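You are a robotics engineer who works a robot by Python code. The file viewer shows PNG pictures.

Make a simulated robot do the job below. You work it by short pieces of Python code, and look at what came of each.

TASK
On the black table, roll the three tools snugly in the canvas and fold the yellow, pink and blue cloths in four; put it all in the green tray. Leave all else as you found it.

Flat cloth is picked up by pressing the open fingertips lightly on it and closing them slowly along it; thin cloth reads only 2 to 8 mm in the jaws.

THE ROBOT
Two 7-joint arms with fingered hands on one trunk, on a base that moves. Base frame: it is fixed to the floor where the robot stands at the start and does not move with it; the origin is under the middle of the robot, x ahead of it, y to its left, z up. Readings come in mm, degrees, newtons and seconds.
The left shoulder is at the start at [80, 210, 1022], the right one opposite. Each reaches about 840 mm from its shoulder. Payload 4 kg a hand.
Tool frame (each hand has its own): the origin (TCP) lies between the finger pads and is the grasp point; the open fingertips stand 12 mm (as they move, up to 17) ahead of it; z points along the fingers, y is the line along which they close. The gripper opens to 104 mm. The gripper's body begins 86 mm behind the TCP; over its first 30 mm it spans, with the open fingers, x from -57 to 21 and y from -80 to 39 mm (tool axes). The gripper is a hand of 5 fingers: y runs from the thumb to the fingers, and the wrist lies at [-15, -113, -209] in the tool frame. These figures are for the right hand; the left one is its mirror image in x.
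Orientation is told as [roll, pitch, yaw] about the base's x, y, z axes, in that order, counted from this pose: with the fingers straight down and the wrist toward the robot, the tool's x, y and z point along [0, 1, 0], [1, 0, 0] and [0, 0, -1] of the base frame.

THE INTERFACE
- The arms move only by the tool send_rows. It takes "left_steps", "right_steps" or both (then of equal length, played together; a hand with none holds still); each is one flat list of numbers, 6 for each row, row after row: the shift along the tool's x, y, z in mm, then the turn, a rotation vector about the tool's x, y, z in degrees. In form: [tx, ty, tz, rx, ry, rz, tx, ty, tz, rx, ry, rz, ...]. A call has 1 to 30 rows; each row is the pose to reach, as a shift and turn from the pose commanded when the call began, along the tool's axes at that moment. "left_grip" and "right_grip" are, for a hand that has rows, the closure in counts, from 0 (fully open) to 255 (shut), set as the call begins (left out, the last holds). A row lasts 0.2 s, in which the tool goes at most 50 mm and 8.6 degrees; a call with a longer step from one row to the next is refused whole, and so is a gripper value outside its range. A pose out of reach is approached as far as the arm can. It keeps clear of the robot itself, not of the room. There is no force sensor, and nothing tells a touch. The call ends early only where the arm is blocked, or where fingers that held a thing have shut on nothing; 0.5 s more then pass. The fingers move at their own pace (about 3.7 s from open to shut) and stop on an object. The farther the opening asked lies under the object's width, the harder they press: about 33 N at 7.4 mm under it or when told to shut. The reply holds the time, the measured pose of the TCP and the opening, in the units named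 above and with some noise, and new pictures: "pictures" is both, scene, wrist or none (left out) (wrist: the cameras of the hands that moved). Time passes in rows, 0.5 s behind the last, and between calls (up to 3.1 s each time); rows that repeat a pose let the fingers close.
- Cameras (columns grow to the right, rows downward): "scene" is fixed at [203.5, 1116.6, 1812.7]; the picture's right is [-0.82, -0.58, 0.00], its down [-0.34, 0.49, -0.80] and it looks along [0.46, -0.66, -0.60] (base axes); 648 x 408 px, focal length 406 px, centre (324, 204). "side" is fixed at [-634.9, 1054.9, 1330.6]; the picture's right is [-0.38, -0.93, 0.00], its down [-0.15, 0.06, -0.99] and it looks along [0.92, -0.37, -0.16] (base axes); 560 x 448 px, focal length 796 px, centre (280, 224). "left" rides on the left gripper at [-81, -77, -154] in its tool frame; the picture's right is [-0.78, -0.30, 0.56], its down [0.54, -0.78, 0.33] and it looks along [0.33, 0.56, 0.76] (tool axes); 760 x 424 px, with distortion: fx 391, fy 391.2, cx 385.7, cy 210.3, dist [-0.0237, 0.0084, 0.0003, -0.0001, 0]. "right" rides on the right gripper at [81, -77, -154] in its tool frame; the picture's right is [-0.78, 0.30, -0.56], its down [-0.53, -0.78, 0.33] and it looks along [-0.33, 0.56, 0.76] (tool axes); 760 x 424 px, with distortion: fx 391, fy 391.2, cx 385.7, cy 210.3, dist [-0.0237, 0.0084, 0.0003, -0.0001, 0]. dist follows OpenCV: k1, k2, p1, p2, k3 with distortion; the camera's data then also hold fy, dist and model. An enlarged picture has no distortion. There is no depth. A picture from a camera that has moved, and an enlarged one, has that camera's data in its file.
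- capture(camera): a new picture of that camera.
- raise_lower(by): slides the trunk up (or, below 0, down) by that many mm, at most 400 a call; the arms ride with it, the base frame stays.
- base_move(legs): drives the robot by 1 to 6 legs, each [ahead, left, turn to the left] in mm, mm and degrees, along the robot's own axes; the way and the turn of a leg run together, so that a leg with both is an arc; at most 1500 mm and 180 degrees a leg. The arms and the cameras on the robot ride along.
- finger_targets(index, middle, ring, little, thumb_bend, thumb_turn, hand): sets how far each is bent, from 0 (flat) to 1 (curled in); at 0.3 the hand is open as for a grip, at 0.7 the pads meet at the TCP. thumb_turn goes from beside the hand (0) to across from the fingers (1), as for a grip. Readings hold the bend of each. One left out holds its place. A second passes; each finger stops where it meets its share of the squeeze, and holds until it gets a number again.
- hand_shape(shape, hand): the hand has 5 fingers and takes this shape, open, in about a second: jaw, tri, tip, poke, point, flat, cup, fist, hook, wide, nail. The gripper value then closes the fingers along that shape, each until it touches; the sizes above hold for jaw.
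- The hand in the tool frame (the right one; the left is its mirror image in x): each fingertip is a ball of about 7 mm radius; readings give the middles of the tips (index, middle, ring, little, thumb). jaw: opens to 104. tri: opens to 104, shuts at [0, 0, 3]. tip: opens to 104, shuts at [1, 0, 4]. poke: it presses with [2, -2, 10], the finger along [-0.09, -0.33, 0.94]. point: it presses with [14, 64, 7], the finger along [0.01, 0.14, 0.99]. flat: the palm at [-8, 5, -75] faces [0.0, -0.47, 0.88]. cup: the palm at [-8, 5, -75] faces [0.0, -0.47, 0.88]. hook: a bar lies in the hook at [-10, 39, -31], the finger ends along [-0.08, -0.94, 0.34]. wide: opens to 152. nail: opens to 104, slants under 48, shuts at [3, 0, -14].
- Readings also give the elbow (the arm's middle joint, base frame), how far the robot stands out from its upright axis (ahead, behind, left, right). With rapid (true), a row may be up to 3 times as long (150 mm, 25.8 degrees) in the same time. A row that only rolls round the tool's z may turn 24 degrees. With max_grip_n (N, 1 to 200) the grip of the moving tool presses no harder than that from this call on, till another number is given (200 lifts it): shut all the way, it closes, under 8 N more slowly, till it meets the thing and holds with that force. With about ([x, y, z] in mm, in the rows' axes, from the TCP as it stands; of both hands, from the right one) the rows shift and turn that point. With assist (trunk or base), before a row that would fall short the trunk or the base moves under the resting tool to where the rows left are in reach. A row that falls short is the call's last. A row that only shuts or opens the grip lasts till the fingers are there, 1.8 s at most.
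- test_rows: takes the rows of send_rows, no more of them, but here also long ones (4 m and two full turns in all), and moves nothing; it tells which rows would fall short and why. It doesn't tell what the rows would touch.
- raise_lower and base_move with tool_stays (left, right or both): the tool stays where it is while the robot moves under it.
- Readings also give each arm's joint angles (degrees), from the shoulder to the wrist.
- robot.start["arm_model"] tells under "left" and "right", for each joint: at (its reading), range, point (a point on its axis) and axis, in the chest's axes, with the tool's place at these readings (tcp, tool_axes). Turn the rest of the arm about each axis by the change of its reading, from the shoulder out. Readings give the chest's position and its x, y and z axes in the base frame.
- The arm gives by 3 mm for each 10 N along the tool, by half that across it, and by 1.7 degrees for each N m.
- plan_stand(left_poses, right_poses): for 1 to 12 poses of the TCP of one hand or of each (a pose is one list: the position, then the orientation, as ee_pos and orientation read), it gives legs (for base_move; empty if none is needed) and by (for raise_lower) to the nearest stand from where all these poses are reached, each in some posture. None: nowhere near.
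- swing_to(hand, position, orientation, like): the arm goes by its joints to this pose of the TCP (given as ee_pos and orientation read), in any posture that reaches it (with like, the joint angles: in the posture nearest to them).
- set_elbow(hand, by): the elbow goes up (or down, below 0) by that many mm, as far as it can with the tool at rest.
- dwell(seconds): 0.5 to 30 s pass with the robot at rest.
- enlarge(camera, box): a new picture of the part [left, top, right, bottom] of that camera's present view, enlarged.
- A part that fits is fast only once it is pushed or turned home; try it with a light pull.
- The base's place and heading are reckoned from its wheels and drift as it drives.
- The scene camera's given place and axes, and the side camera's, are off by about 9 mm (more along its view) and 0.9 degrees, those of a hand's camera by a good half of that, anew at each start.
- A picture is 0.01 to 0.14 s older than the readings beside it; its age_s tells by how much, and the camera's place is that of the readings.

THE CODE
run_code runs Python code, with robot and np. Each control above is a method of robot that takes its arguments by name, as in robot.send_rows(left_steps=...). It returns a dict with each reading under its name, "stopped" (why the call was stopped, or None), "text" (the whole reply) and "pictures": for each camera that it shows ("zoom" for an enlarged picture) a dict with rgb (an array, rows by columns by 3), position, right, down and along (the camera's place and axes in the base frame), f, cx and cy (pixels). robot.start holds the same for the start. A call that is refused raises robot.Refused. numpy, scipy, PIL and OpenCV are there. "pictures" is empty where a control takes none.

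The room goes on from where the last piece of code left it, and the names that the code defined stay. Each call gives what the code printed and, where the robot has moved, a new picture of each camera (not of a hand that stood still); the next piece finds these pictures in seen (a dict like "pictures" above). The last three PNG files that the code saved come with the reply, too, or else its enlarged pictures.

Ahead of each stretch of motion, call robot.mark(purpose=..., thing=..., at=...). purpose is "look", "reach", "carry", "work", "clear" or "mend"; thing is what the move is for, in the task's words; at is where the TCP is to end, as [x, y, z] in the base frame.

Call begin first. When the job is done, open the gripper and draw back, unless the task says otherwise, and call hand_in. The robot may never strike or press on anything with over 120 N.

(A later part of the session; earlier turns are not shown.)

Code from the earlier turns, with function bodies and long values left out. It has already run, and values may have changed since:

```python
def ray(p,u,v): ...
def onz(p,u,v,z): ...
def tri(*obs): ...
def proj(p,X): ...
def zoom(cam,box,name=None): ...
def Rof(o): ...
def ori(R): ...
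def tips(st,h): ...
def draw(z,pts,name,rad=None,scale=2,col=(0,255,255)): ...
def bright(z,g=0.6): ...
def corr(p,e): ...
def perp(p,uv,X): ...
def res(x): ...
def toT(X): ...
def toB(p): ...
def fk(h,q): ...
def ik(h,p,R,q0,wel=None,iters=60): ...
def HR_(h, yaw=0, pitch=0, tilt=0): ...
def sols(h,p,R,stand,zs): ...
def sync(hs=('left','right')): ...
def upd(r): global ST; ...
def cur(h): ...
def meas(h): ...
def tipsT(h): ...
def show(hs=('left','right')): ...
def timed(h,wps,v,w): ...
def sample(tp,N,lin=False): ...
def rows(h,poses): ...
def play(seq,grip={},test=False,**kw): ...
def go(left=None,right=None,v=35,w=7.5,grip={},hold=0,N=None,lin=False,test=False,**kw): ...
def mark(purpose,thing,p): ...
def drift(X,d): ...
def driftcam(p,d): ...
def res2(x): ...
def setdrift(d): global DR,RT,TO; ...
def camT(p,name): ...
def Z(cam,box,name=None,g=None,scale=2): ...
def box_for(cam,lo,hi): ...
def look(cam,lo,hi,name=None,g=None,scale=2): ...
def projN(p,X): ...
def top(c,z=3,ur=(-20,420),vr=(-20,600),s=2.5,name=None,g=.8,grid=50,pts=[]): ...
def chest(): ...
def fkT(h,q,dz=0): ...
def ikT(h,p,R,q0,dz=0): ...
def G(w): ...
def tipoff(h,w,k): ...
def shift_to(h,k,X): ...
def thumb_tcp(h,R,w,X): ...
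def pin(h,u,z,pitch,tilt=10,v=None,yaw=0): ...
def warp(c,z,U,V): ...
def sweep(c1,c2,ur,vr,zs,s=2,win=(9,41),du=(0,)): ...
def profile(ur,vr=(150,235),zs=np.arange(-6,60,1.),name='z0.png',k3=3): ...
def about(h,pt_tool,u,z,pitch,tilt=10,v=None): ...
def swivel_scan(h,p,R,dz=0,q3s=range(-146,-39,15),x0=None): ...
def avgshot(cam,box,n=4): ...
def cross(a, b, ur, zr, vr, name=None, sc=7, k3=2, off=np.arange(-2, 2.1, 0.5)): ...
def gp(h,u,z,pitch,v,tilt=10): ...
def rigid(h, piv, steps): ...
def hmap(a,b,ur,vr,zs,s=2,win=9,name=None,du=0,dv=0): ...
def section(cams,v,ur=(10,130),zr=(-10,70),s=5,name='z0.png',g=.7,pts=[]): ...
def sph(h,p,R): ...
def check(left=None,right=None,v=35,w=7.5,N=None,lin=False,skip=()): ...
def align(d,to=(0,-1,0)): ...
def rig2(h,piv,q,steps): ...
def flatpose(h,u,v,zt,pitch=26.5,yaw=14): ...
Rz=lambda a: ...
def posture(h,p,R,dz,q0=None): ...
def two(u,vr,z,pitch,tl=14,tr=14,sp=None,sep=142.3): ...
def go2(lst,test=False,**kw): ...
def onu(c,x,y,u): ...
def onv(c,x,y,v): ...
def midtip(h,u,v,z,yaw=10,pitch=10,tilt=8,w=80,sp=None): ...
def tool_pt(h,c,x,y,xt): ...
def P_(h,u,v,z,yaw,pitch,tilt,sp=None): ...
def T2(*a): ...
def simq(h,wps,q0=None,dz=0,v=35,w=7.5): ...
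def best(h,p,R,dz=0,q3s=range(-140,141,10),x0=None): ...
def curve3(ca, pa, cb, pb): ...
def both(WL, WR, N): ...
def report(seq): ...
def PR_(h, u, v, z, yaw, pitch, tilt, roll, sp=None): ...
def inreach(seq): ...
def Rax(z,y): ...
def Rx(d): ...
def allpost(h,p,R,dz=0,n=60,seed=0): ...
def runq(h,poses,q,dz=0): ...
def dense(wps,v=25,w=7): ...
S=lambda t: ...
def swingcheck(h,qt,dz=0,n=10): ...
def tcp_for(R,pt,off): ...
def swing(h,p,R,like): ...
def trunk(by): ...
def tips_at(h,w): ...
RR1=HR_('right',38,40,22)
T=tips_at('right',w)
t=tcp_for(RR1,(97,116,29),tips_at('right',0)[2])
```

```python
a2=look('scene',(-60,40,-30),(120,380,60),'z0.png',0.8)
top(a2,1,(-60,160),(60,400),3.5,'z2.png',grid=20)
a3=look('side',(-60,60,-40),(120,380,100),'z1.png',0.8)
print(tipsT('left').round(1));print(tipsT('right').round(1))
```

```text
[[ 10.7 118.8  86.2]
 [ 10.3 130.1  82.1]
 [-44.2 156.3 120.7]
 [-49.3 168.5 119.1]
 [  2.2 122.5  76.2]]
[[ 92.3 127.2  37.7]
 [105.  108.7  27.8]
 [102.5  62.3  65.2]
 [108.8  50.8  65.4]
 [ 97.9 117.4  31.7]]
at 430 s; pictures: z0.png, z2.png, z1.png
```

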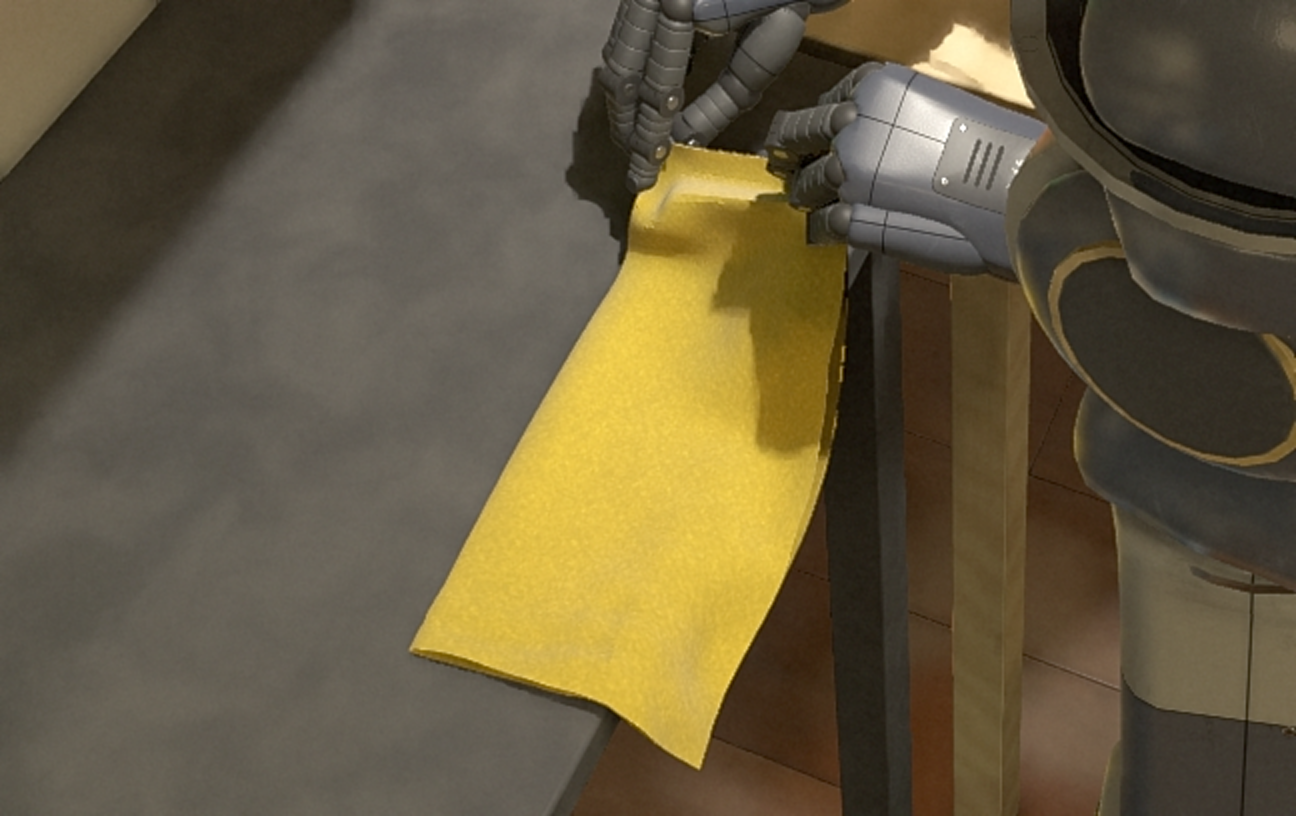

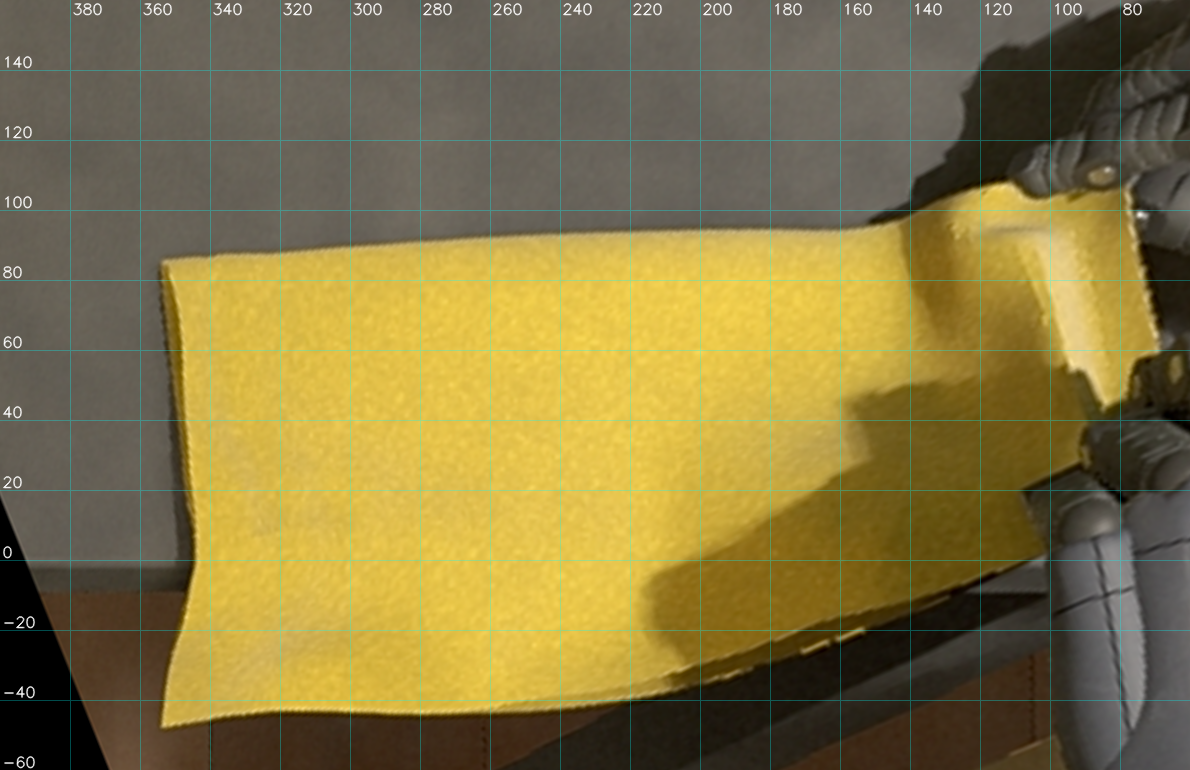

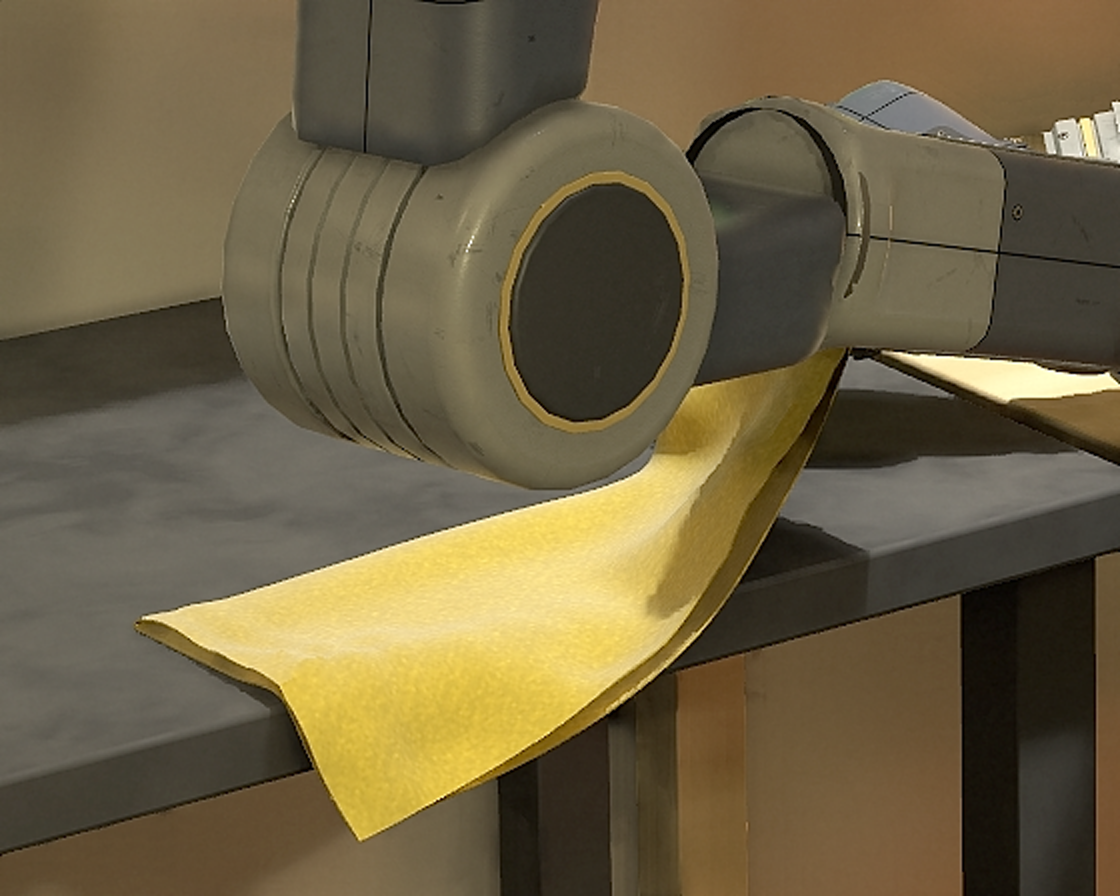

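```python
WL=[P_('left',2,168,125,0,32,12),P_('left',-20,218,172,-5,22,30),P_('left',-38,279,190,0,12,45)]
WR=[P_('right',96,138,100,35,32,20),P_('right',55,145,168,12,22,18),P_('right',-38,173,190,-18,12,16)]
seq=both(WL,WR,None);report(seq);print([round(np.linalg.norm(a[0]-b[0])) for a,b in zip(seq['left'],seq['right'])]);print(inreach(seq))
WL2=[P_('left',60,279,105,0,14,45),P_('left',150,279,50,0,14,42),P_('left',225,279,30,0,12,40),P_('left',160,279,88,0,18,42),P_('left',105,279,98,0,24,42),P_('left',50,279,68,0,32,42),P_('left',-5,279,20,0,40,42)]
WR2=[P_('right',60,173,105,-18,14,16),P_('right',150,173,50,-18,14,14),P_('right',225,173,30,-18,12,12),PR_('right',160,173,88,0,18,12,18),PR_('right',105,173,98,0,24,12,18),PR_('right',50,173,68,0,32,12,18),PR_('right',-5,173,20,0,40,12,18)]
print('left');simq('left',WL+WL2,v=45,w=10);print('right');simq('right',WR+WR2,v=45,w=10)
```

```text
rows 11 span 102 106 {'hands': (42, 9, (0, 0))}
[105, 102, 102, 103, 104, 105, 105, 104, 103, 103, 106]
True
left
1 [  1. 174. 131.] [-16. -25. -34. 105. 102.  39. -93.] margin 40 err 0.0 elbow [-400.  461.  258.]
3 [-23. 228. 176.] [ -37.  -38.   -5.  124.  141.   26. -106.] margin 22 err 0.0 elbow [-428.  532.  300.]
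5 [-36. 279. 188.] [-68. -57.  26. 125. 162.   9. -87.] margin 2 err 0.0 elbow [-375.  649.  375.]
7 [ 35. 279. 125.] [-81. -46.  38. 105. 162.   4. -84.] margin 2 err 0.0 elbow [-317.  632.  325.]
9 [111. 279.  70.] [-100.  -38.   54.   85.  162.   -1.  -82.] margin 2 err 0.0 elbow [-252.  606.  294.]
11 [204. 279.  35.] [-105.  -12.   90.   72.   79.  -20.  -30.] margin 2 err 34.4 elbow [-270.  478.  229.]
13 [190. 279.  68.] [-105.  -14.   90.   76.   77.  -23.  -27.] margin 2 err 14.2 elbow [-268.  487.  231.]
15 [103. 279.  98.] [-64. -23.  43.  90. 104. -16. -52.] margin 42 err 0.0 elbow [-338.  523.  253.]
17 [ 27. 279.  51.] [ -20.  -25.   12.   80.  137.  -37. -107.] margin 27 err 0.0 elbow [-405.  457.  260.]
18 [ -5. 279.  20.] [ -13.  -25.    8.   69.  143.  -49. -121.] margin 20 err 0.0 elbow [-409.  440.  259.]
right
1 [ 92. 140. 115.] [  22.   -9.  -13.   94. -113.   57.  116.] margin 50 err 0.0 elbow [-328.   12.  229.]
3 [ 59. 144. 166.] [  27.  -25.  -26.  117. -148.   46.  149.] margin 16 err 0.0 elbow [-393.   46.  256.]
5 [ -5. 162. 185.] [  50.  -64.  -39.  127. -162.   33.  133.] margin 2 err 5.9 elbow [-450.  195.  404.]
7 [-33. 173. 185.] [  38.  -64.  -35.  125. -162.   18.  148.] margin 2 err 44.4 elbow [-488.  152.  405.]
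9 [ 42. 173. 119.] [  66.  -64.  -44.  108. -162.   15.  129.] margin 2 err 11.0 elbow [-390.  236.  404.]
11 [116. 173.  67.] [  88.  -61.  -50.   91. -162.   14.  116.] margin 2 err 0.0 elbow [-289.  260.  390.]
13 [209. 173.  34.] [ 105.  -55.  -62.   70. -162.    6.  113.] margin 2 err 13.8 elbow [-217.  238.  356.]
15 [186. 173.  71.] [ 105.  -64.  -54.   80. -162.   15.  105.] margin 2 err 5.6 elbow [-211.  262.  401.]
17 [101. 173.  98.] [  76.  -58.  -50.   97. -150.   13.  117.] margin 8 err 0.0 elbow [-344.  239.  372.]
19 [ 27. 173.  51.] [  28.  -38.  -39.   88. -143.  -21.  146.] margin 21 err 0.0 elbow [-441.   72.  294.]
20 [ -5. 173.  20.] [  17.  -34.  -36.   77. -147.  -37.  158.] margin 14 err 0.0 elbow [-440.   32.  282.]
at 430 s; pictures: scene, side
```

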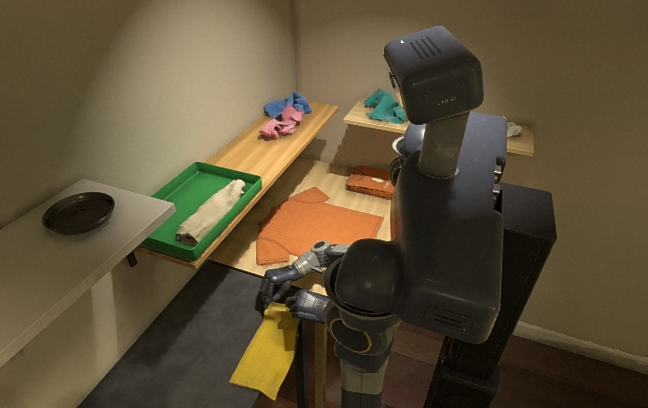

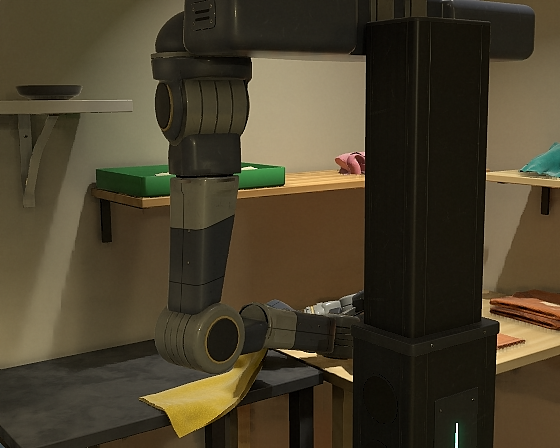

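```python
WL=[((8,165,128),S(.36),20),((16,195,178),S(.5),20),((16,150,180),S(.42),16),((8,110,150),S(.35),16)]
WR=[P_('right',112,165,112,48,32,14,20),P_('right',122,195,176,55,26,8,20),P_('right',122,150,178,58,28,6,16),P_('right',114,110,148,60,28,5,16)]
seq=both(WL,WR,None);report(seq);print([round(np.linalg.norm(a[0]-b[0])) for a,b in zip(seq['left'],seq['right'])]);print(inreach(seq))
WL2=[((0,125,112),S(.5)),((-3,190,75),S(.8)),((-3,245,28),S(1))]
WR2=[P_('right',105,125,112,62,15,3),P_('right',103,190,75,66,-5,0),P_('right',103,245,24,68,-22,0)]
print('left');simq('left',WL+WL2,v=45,w=10);print('right');simq('right',WR+WR2,v=45,w=10)
seq2=both(WL+WL2,WR+WR2,28);report(seq2);print(inreach(seq2))
```

```text
rows 15 span 105 107 {'hands': (55, 0, (10, 0)), 'rshelf': (44, 10, 6)}
[107, 106, 105, 105, 105, 106, 106, 106, 106, 106, 106, 106, 106, 106, 106]
True
left
1 [  6. 151. 112.] [ -9. -11. -59.  82.  87.  72. -53.] margin 42 err 0.0 elbow [-330.  438.  230.]
3 [ 11. 177. 146.] [ -9. -15. -56.  91.  87.  73. -51.] margin 42 err 0.0 elbow [-352.  440.  236.]
5 [ 16. 195. 178.] [ -6. -15. -57.  97.  91.  77. -50.] margin 38 err 0.0 elbow [-355.  437.  236.]
7 [ 16. 165. 180.] [ -6.  -8. -65.  94.  95.  82. -55.] margin 33 err 0.0 elbow [-316.  434.  227.]
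9 [ 15. 131. 175.] [-14.   5. -71.  88. 106.  93. -56.] margin 22 err 0.0 elbow [-245.  426.  223.]
11 [  8. 110. 150.] [-20.  10. -71.  82. 110.  95. -54.] margin 19 err 0.0 elbow [-219.  415.  226.]
13 [ -1. 130. 107.] [-31.  12. -65.  72. 120. 104. -28.] margin 10 err 0.0 elbow [-209.  399.  228.]
15 [ -3. 170.  86.] [-29.   8. -61.  72. 123. 105.  -9.] margin 10 err 0.0 elbow [-229.  411.  224.]
17 [ -3. 218.  53.] [-23.   1. -55.  74. 123.  98.   7.] margin 17 err 0.0 elbow [-267.  430.  222.]
18 [ -3. 245.  28.] [-19.  -4. -51.  73. 122.  91.  15.] margin 23 err 0.0 elbow [-292.  437.  224.]
right
1 [106. 139.  68.] [ 22.   0. -11.  73. -99.  65.  93.] margin 49 err 0.0 elbow [-281.   -5.  222.]
3 [110. 159. 100.] [  20.    1.  -14.   82. -107.   64.  104.] margin 51 err 0.0 elbow [-278.   -8.  221.]
5 [116. 178. 139.] [  17.    4.  -16.   90. -116.   64.  116.] margin 48 err 0.0 elbow [-265.  -14.  221.]
7 [122. 194. 174.] [  14.    8.  -19.   95. -123.   66.  127.] margin 41 err 0.0 elbow [-241.  -20.  222.]
9 [122. 176. 178.] [  16.    9.  -17.   95. -121.   70.  123.] margin 42 err 0.0 elbow [-239.  -21.  222.]
11 [122. 141. 177.] [  20.    9.  -15.   94. -118.   76.  116.] margin 38 err 0.0 elbow [-239.  -22.  222.]
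13 [116. 113. 157.] [  24.    8.  -12.   91. -116.   80.  110.] margin 34 err 0.0 elbow [-243.  -21.  222.]
15 [105. 124. 113.] [  20.    8.  -16.   90. -129.   78.  114.] margin 34 err 0.0 elbow [-244.  -21.  222.]
17 [103. 183.  79.] [   6.   16.  -26.   84. -149.   75.  134.] margin 15 err 0.0 elbow [-198.  -24.  228.]
19 [103. 245.  24.] [ -13.   32.  -32.   58. -156.   73.  151.] margin 7 err 0.0 elbow [-118.   15.  259.]
rows 28 span 105 107 {'hands': (55, 0, (10, 0)), 'rshelf': (34, 25, 3), 'ltable': (37, 27, 9), 'rtable': (34, 27, 9)}
True
at 430 s; pictures: scene, side
```

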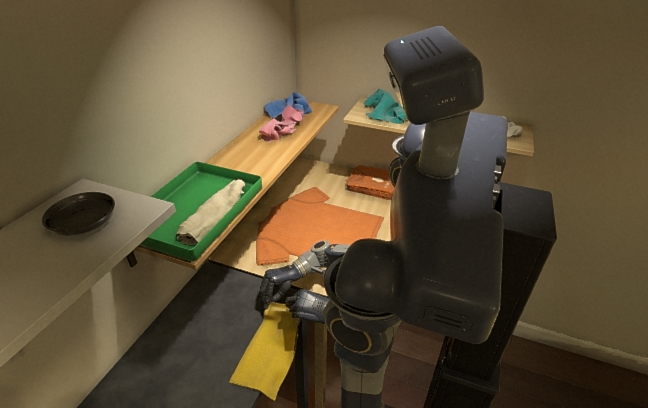

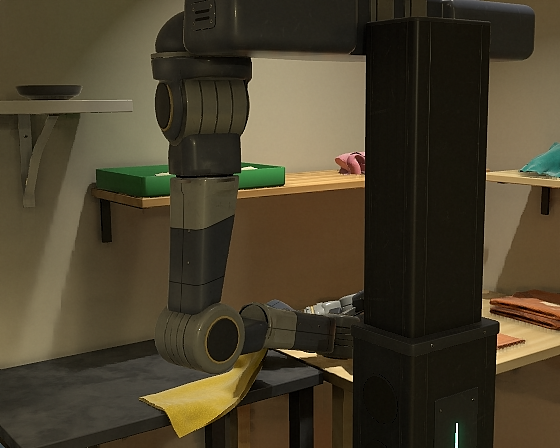

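```python
mark('mend','yellow cloth',(60,110,150))
play(seq);show()
a2=look('scene',(-60,60,-30),(120,380,100),'z0.png',0.8)
top(a2,1,(-60,160),(60,400),3.5,'z2.png',grid=20)
a3=look('side',(-60,60,-40),(120,380,160),'z1.png',0.8)
```

```text
left t 433.4 pos [  9.7 109.8 150.4] err [ 1.7 -0.2  0.4] rot err [-0.1 -0.1  0.4] open 0.0 elbow [-201.  412.  229.] q [-18.  13. -77.  81. 114.  99. -53.]
right t 433.4 pos [113.8 110.3 148.3] err [-0.2  0.3  0.3] rot err [0.2 0.1 0.1] open 0.0 elbow [-247.  -18.  222.] q [  23.    7.  -11.   90. -115.   80.  107.]
at 434 s; pictures: scene, right, left, side, z0.png, z2.png, z1.png
```

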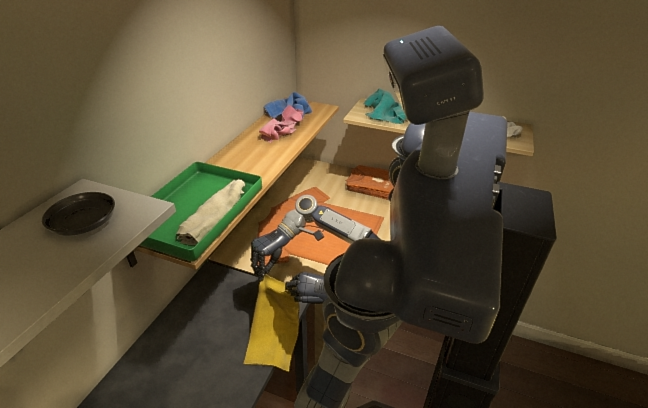

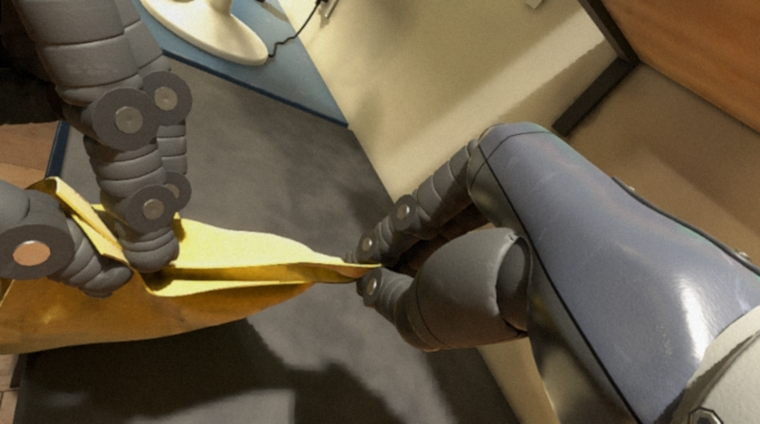

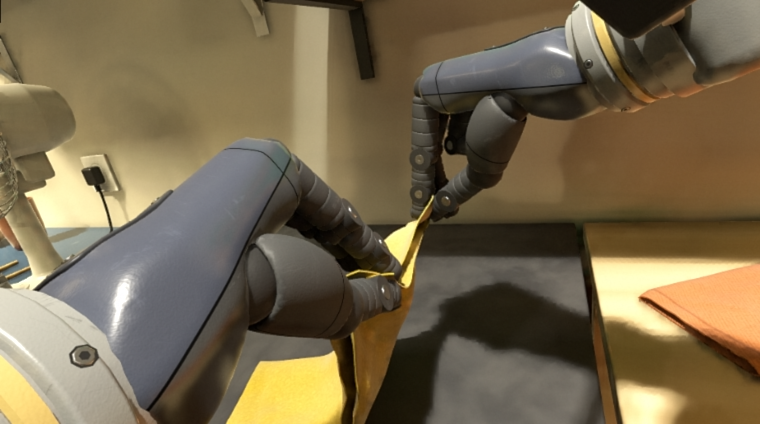

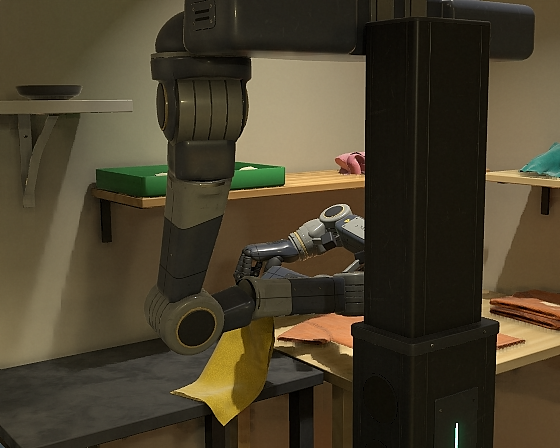

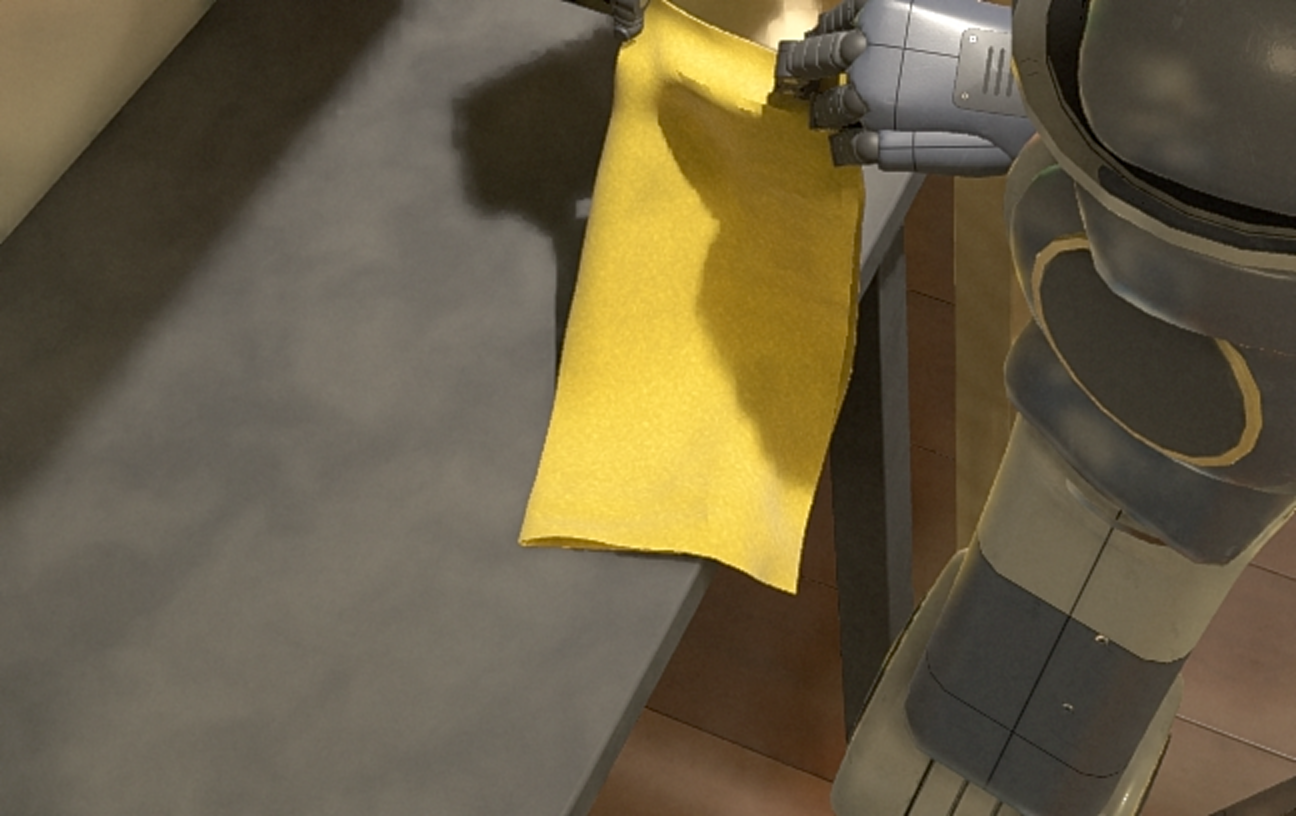

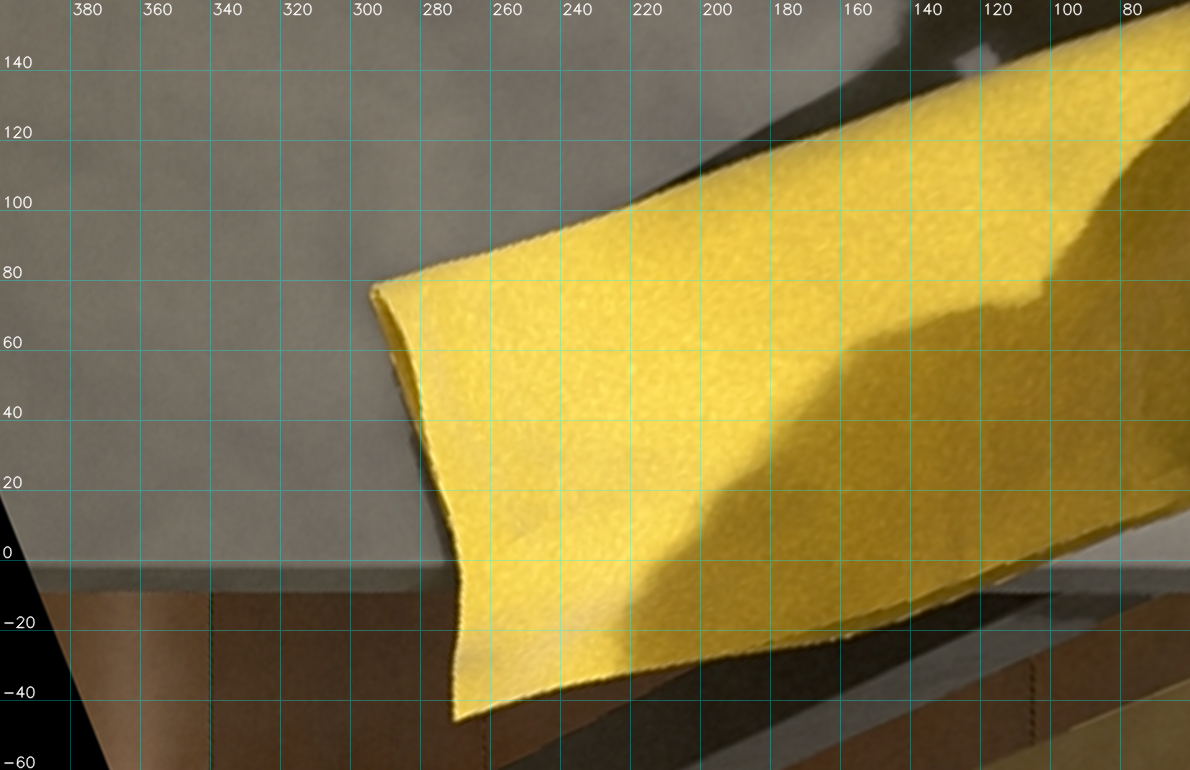

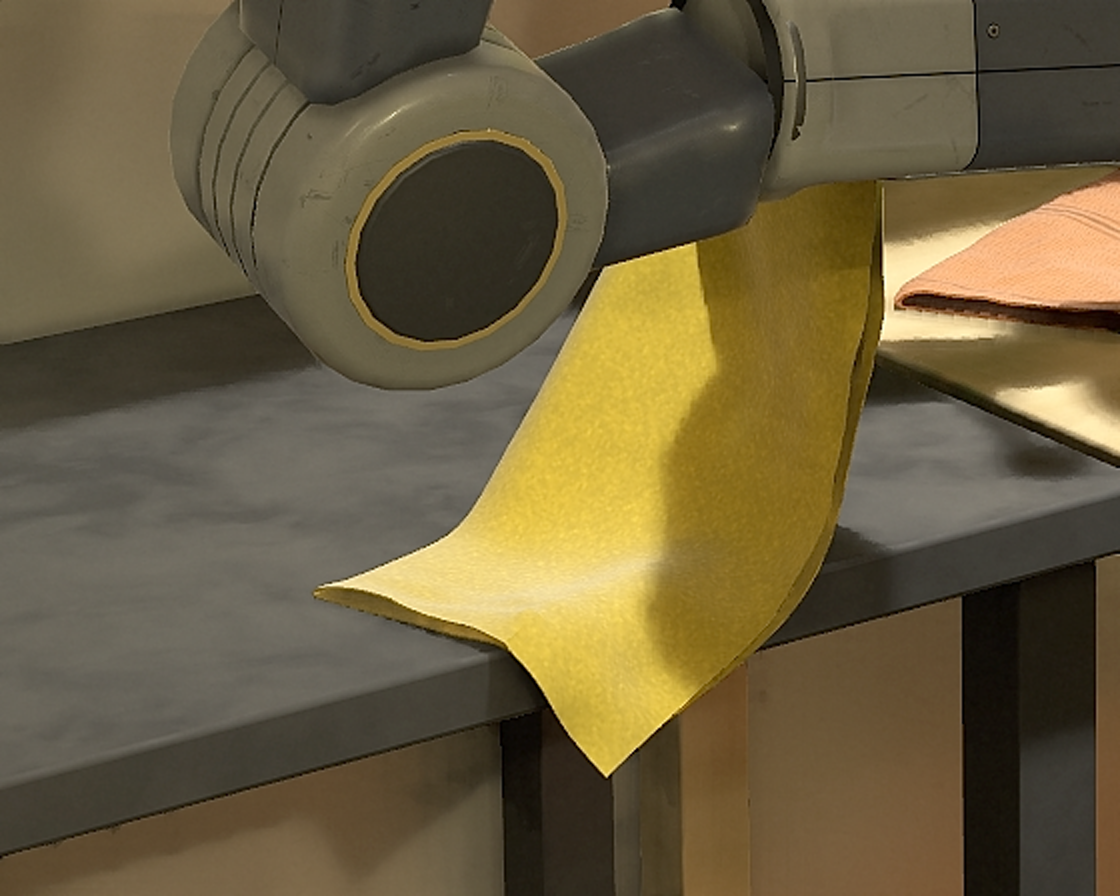

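```python
Rr=Rz(-17)
WL=[((12,118,128),Rr@S(.45),14),((8,140,106),Rr@S(.6),14),((-8,190,72),Rr@S(.85),18),((-22,238,34),Rr@S(1),14)]
WR=[P_('right',116,135,128,54,22,4,14),P_('right',111,170,106,52,12,2,14),P_('right',96,219,72,52,-5,0,18),P_('right',82,266,33,53,-20,0,14)]
seq=both(WL,WR,None);report(seq);print([round(np.linalg.norm(a[0]-b[0])) for a,b in zip(seq['left'],seq['right'])]);print(inreach(seq))
simq('left',WL);simq('right',WR);print((Rr@S(1)).round(2))
```

```text
rows 14 span 105 108 {'hands': (46, 3, (12, 10)), 'rtable': (45, 13, 9)}
[105, 105, 106, 107, 107, 107, 108, 108, 108, 108, 108, 108, 108, 108]
True
1 [ 12. 119. 127.] [-15. -11. -51.  87.  90.  60. -47.] margin 54 err 0.0 elbow [-332.  444.  231.]
3 [  9. 137. 109.] [-13. -11. -53.  84.  92.  66. -34.] margin 48 err 0.0 elbow [-331.  442.  231.]
5 [  2. 161.  91.] [-11. -13. -53.  83.  95.  69. -22.] margin 45 err 0.0 elbow [-342.  442.  233.]
7 [ -7. 188.  73.] [-10. -17. -51.  84.  98.  70. -12.] margin 45 err 0.0 elbow [-360.  442.  239.]
9 [-14. 210.  57.] [-10. -20. -47.  84.  98.  67.  -5.] margin 46 err 0.0 elbow [-377.  444.  245.]
11 [-20. 229.  41.] [-10. -22. -43.  84.  98.  64.   1.] margin 43 err 0.0 elbow [-389.  446.  250.]
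12 [-22. 238.  34.] [-10. -23. -42.  84.  99.  63.   3.] margin 42 err 0.0 elbow [-394.  446.  253.]
1 [116. 130. 131.] [  20.    5.  -14.   93. -124.   71.  115.] margin 40 err 0.0 elbow [-260.  -15.  221.]
3 [114. 152. 117.] [  15.    4.  -18.   94. -134.   66.  124.] margin 30 err 0.0 elbow [-260.  -16.  221.]
5 [110. 175. 103.] [  10.    6.  -22.   93. -145.   64.  136.] margin 18 err 0.0 elbow [-251.  -18.  221.]
7 [101. 203.  84.] [   4.   11.  -27.   89. -156.   66.  150.] margin 7 err 0.0 elbow [-224.  -20.  223.]
9 [ 93. 228.  65.] [  -3.   17.  -30.   83. -162.   69.  160.] margin 2 err 0.0 elbow [-192.  -15.  229.]
11 [ 87. 248.  49.] [  -6.   23.  -36.   75. -162.   71.  168.] margin 2 err 0.0 elbow [-159.   -9.  239.]
13 [ 82. 266.  33.] [ -15.   28.  -32.   65. -162.   73.  170.] margin 2 err 3.1 elbow [-137.   14.  249.]
[[-0.6  0.3  0.8]
 [-0.   0.9 -0.4]
 [-0.8 -0.2 -0.5]]
at 434 s; pictures: scene, side
```

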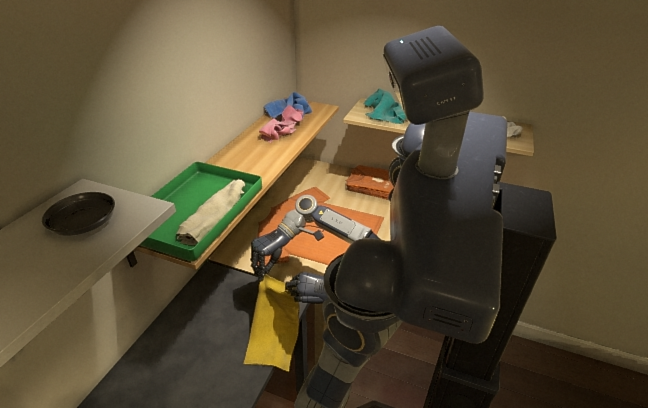

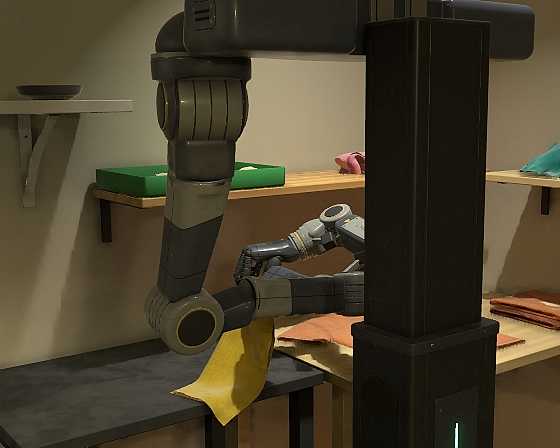

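```python
WR=[P_('right',116,135,128,60,22,4,14),P_('right',111,170,106,64,12,2,14),P_('right',96,219,72,68,-3,0,18),P_('right',82,266,33,70,-16,0,14)]
seq=both(WL,WR,None);report(seq)
simq('right',WR)
mark('work','yellow cloth',(30,252,30))
if inreach(seq): play(seq);show()
a2=look('scene',(-60,100,-30),(130,320,60),'z0.png',0.8)
top(a2,1,(-80,160),(60,400),3.5,'z2.png',grid=20)
a3=look('side',(-60,100,-40),(130,320,100),'z1.png',0.8)
```

```text
rows 14 span 105 108 {'hands': (55, 2, (12, 10))}
1 [116. 130. 131.] [  20.    8.  -14.   90. -122.   76.  111.] margin 39 err 0.0 elbow [-245.  -20.  222.]
3 [114. 152. 117.] [  16.    9.  -18.   89. -129.   73.  117.] margin 35 err 0.0 elbow [-237.  -22.  222.]
5 [110. 175. 103.] [  12.   11.  -21.   88. -136.   72.  123.] margin 27 err 0.0 elbow [-224.  -24.  224.]
7 [101. 203.  84.] [   5.   15.  -26.   85. -145.   71.  132.] margin 19 err 0.0 elbow [-205.  -22.  227.]
9 [ 93. 228.  65.] [  -1.   19.  -29.   80. -151.   71.  139.] margin 13 err 0.0 elbow [-182.  -17.  232.]
11 [ 87. 248.  49.] [  -6.   23.  -32.   74. -154.   71.  146.] margin 10 err 0.0 elbow [-162.   -8.  238.]
13 [ 82. 266.  33.] [ -12.   27.  -33.   66. -155.   71.  151.] margin 8 err 0.0 elbow [-140.    7.  247.]
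left t 437.5 pos [-19.6 240.6  35.2] err [2.4 2.6 1.2] rot err [-0.1 -0.3  0.3] open 0.0 elbow [-420.  420.  263.] q [  2. -28. -45.  84.  91.  56.   3.]
right t 437.5 pos [ 80.3 267.   32.1] err [-1.7  1.  -0.9] rot err [-0.2  0.3 -0.1] open 0.0 elbow [-139.    4.  248.] q [ -10.   28.  -36.   67. -154.   71.  152.]
at 439 s; pictures: scene, right, left, side, z0.png, z2.png, z1.png
```

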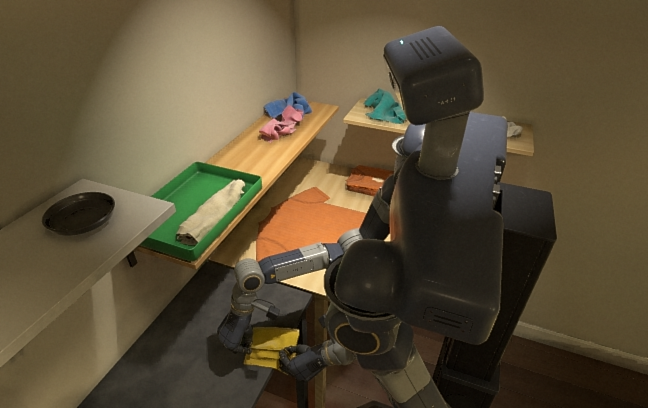

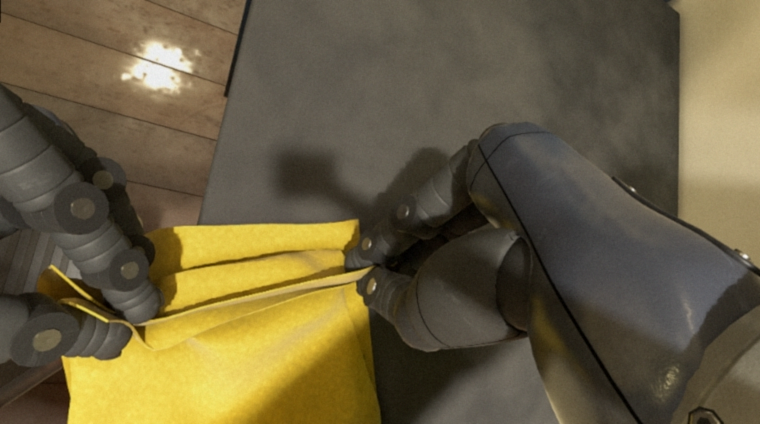

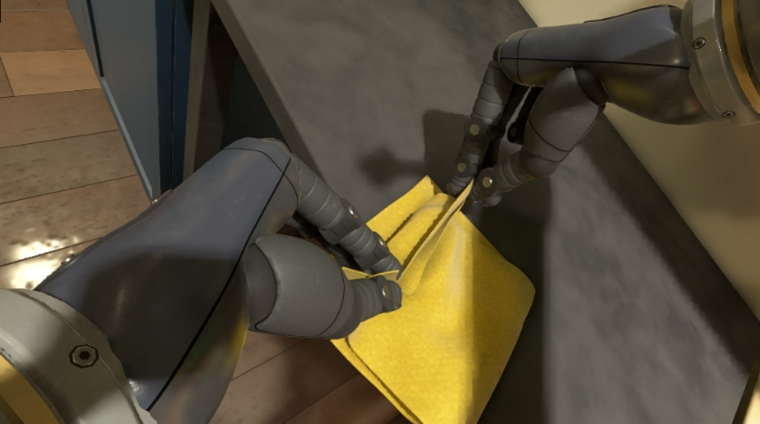

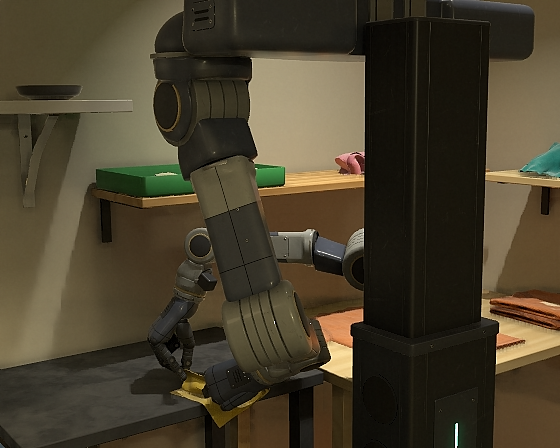

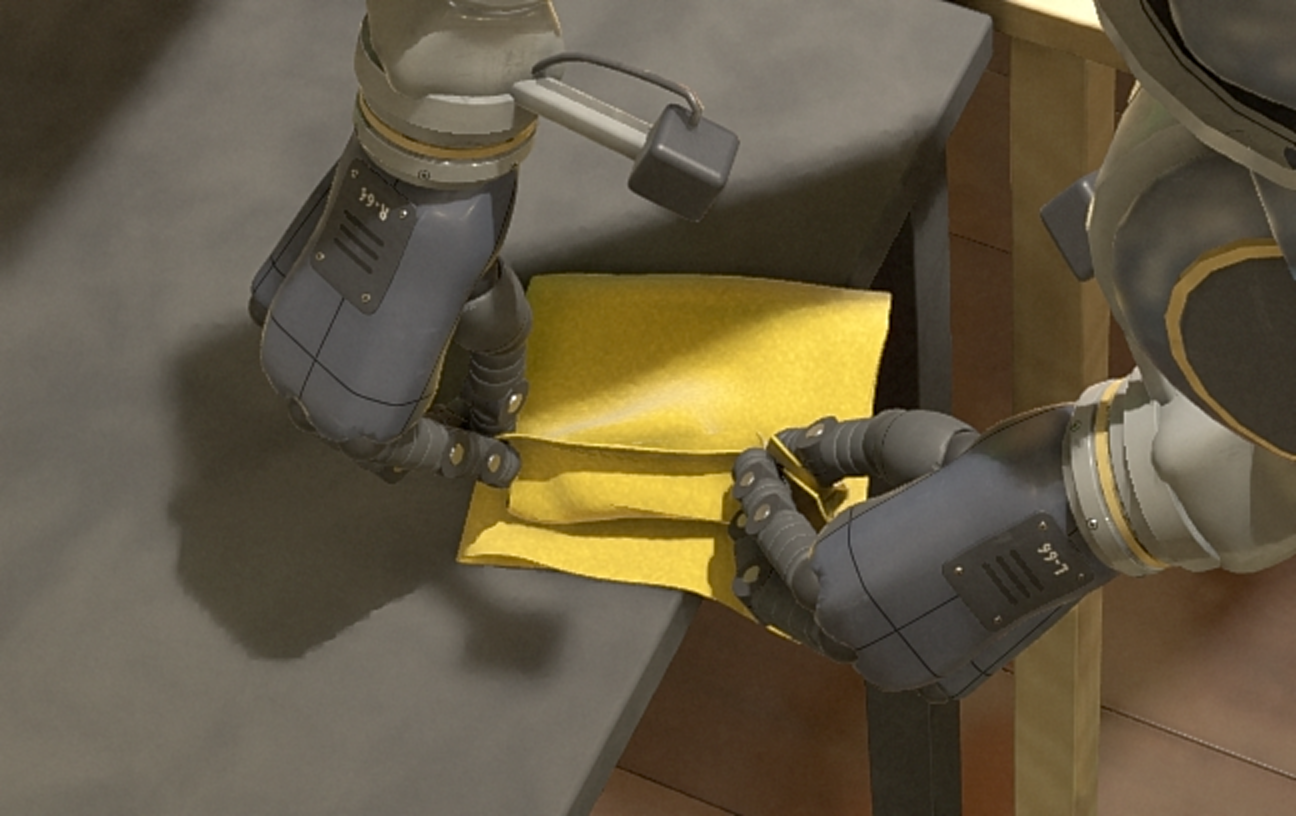

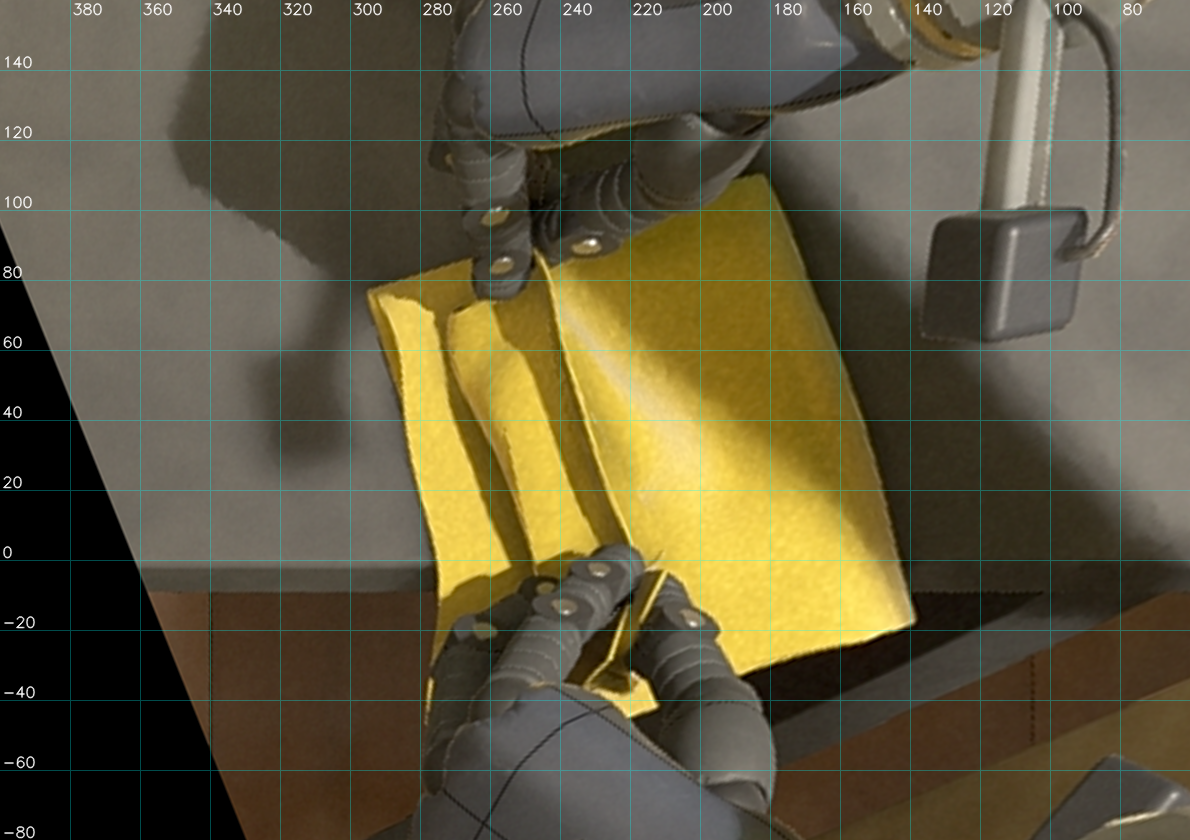

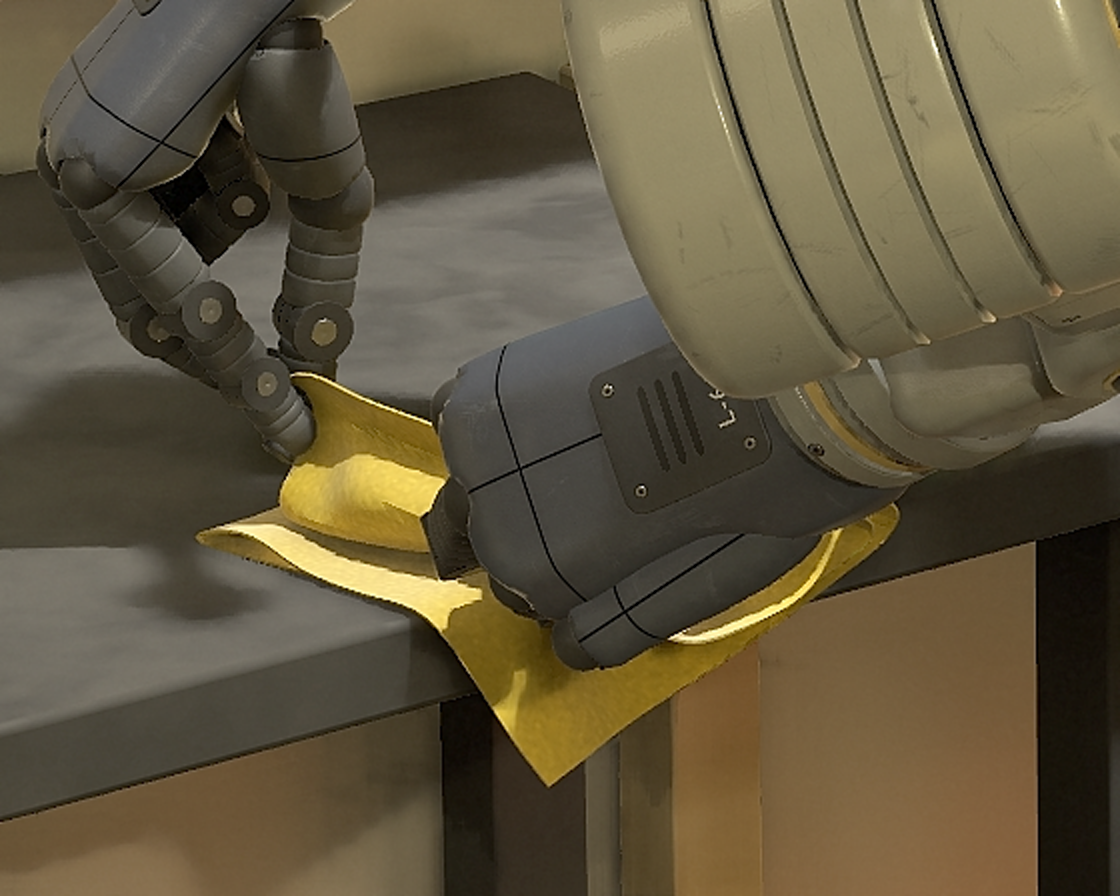

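```python
WL=[((0,180,80),Rr@S(.85),20),((13,133,108),Rr@S(.7),16),((13,133,98),Rr@S(.72),8),((3,172,63),Rr@S(.9),16),((-8,212,27),Rr@S(1),12)]
WR=[P_('right',99,210,80,68,-5,0,20),P_('right',112,163,108,66,6,0,16),P_('right',112,163,98,66,4,0,8),P_('right',102,202,62,69,-8,0,16),P_('right',91,242,24,72,-20,0,12)]
seq=both(WL,WR,None);report(seq);print([round(np.linalg.norm(a[0]-b[0])) for a,b in zip(seq['left'],seq['right'])])
mark('mend','yellow cloth',(42,227,25))
if inreach(seq): play(seq);show()
a2=look('scene',(-60,100,-30),(130,320,60),'z0.png',0.8)
top(a2,1,(-80,160),(60,400),3.5,'z2.png',grid=20)
a3=look('side',(-60,100,-40),(130,320,100),'z1.png',0.8)
```

```text
rows 17 span 103 106 {'hands': (57, 7, (12, 11)), 'rshelf': (38, 11, 3), 'ltable': (32, 16, 9), 'rtable': (36, 16, 9)}
[106, 105, 104, 103, 103, 103, 103, 103, 103, 103, 103, 103, 103, 103, 103, 103, 103]
left t 442.8 pos [ -6.4 213.5  28.3] err [1.6 1.5 1.3] rot err [-0.  -0.3  0.3] open 0.0 elbow [-392.  408.  250.] q [  9. -22. -56.  78.  94.  60.   3.]
right t 442.8 pos [ 90.2 243.   23.6] err [-0.8  1.  -0.4] rot err [-0.1 -0.1  0. ] open 0.0 elbow [-131.    4.  253.] q [  -9.   29.  -36.   63. -155.   73.  148.]
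at 443 s; pictures: scene, right, left, side, z0.png, z2.png, z1.png
```

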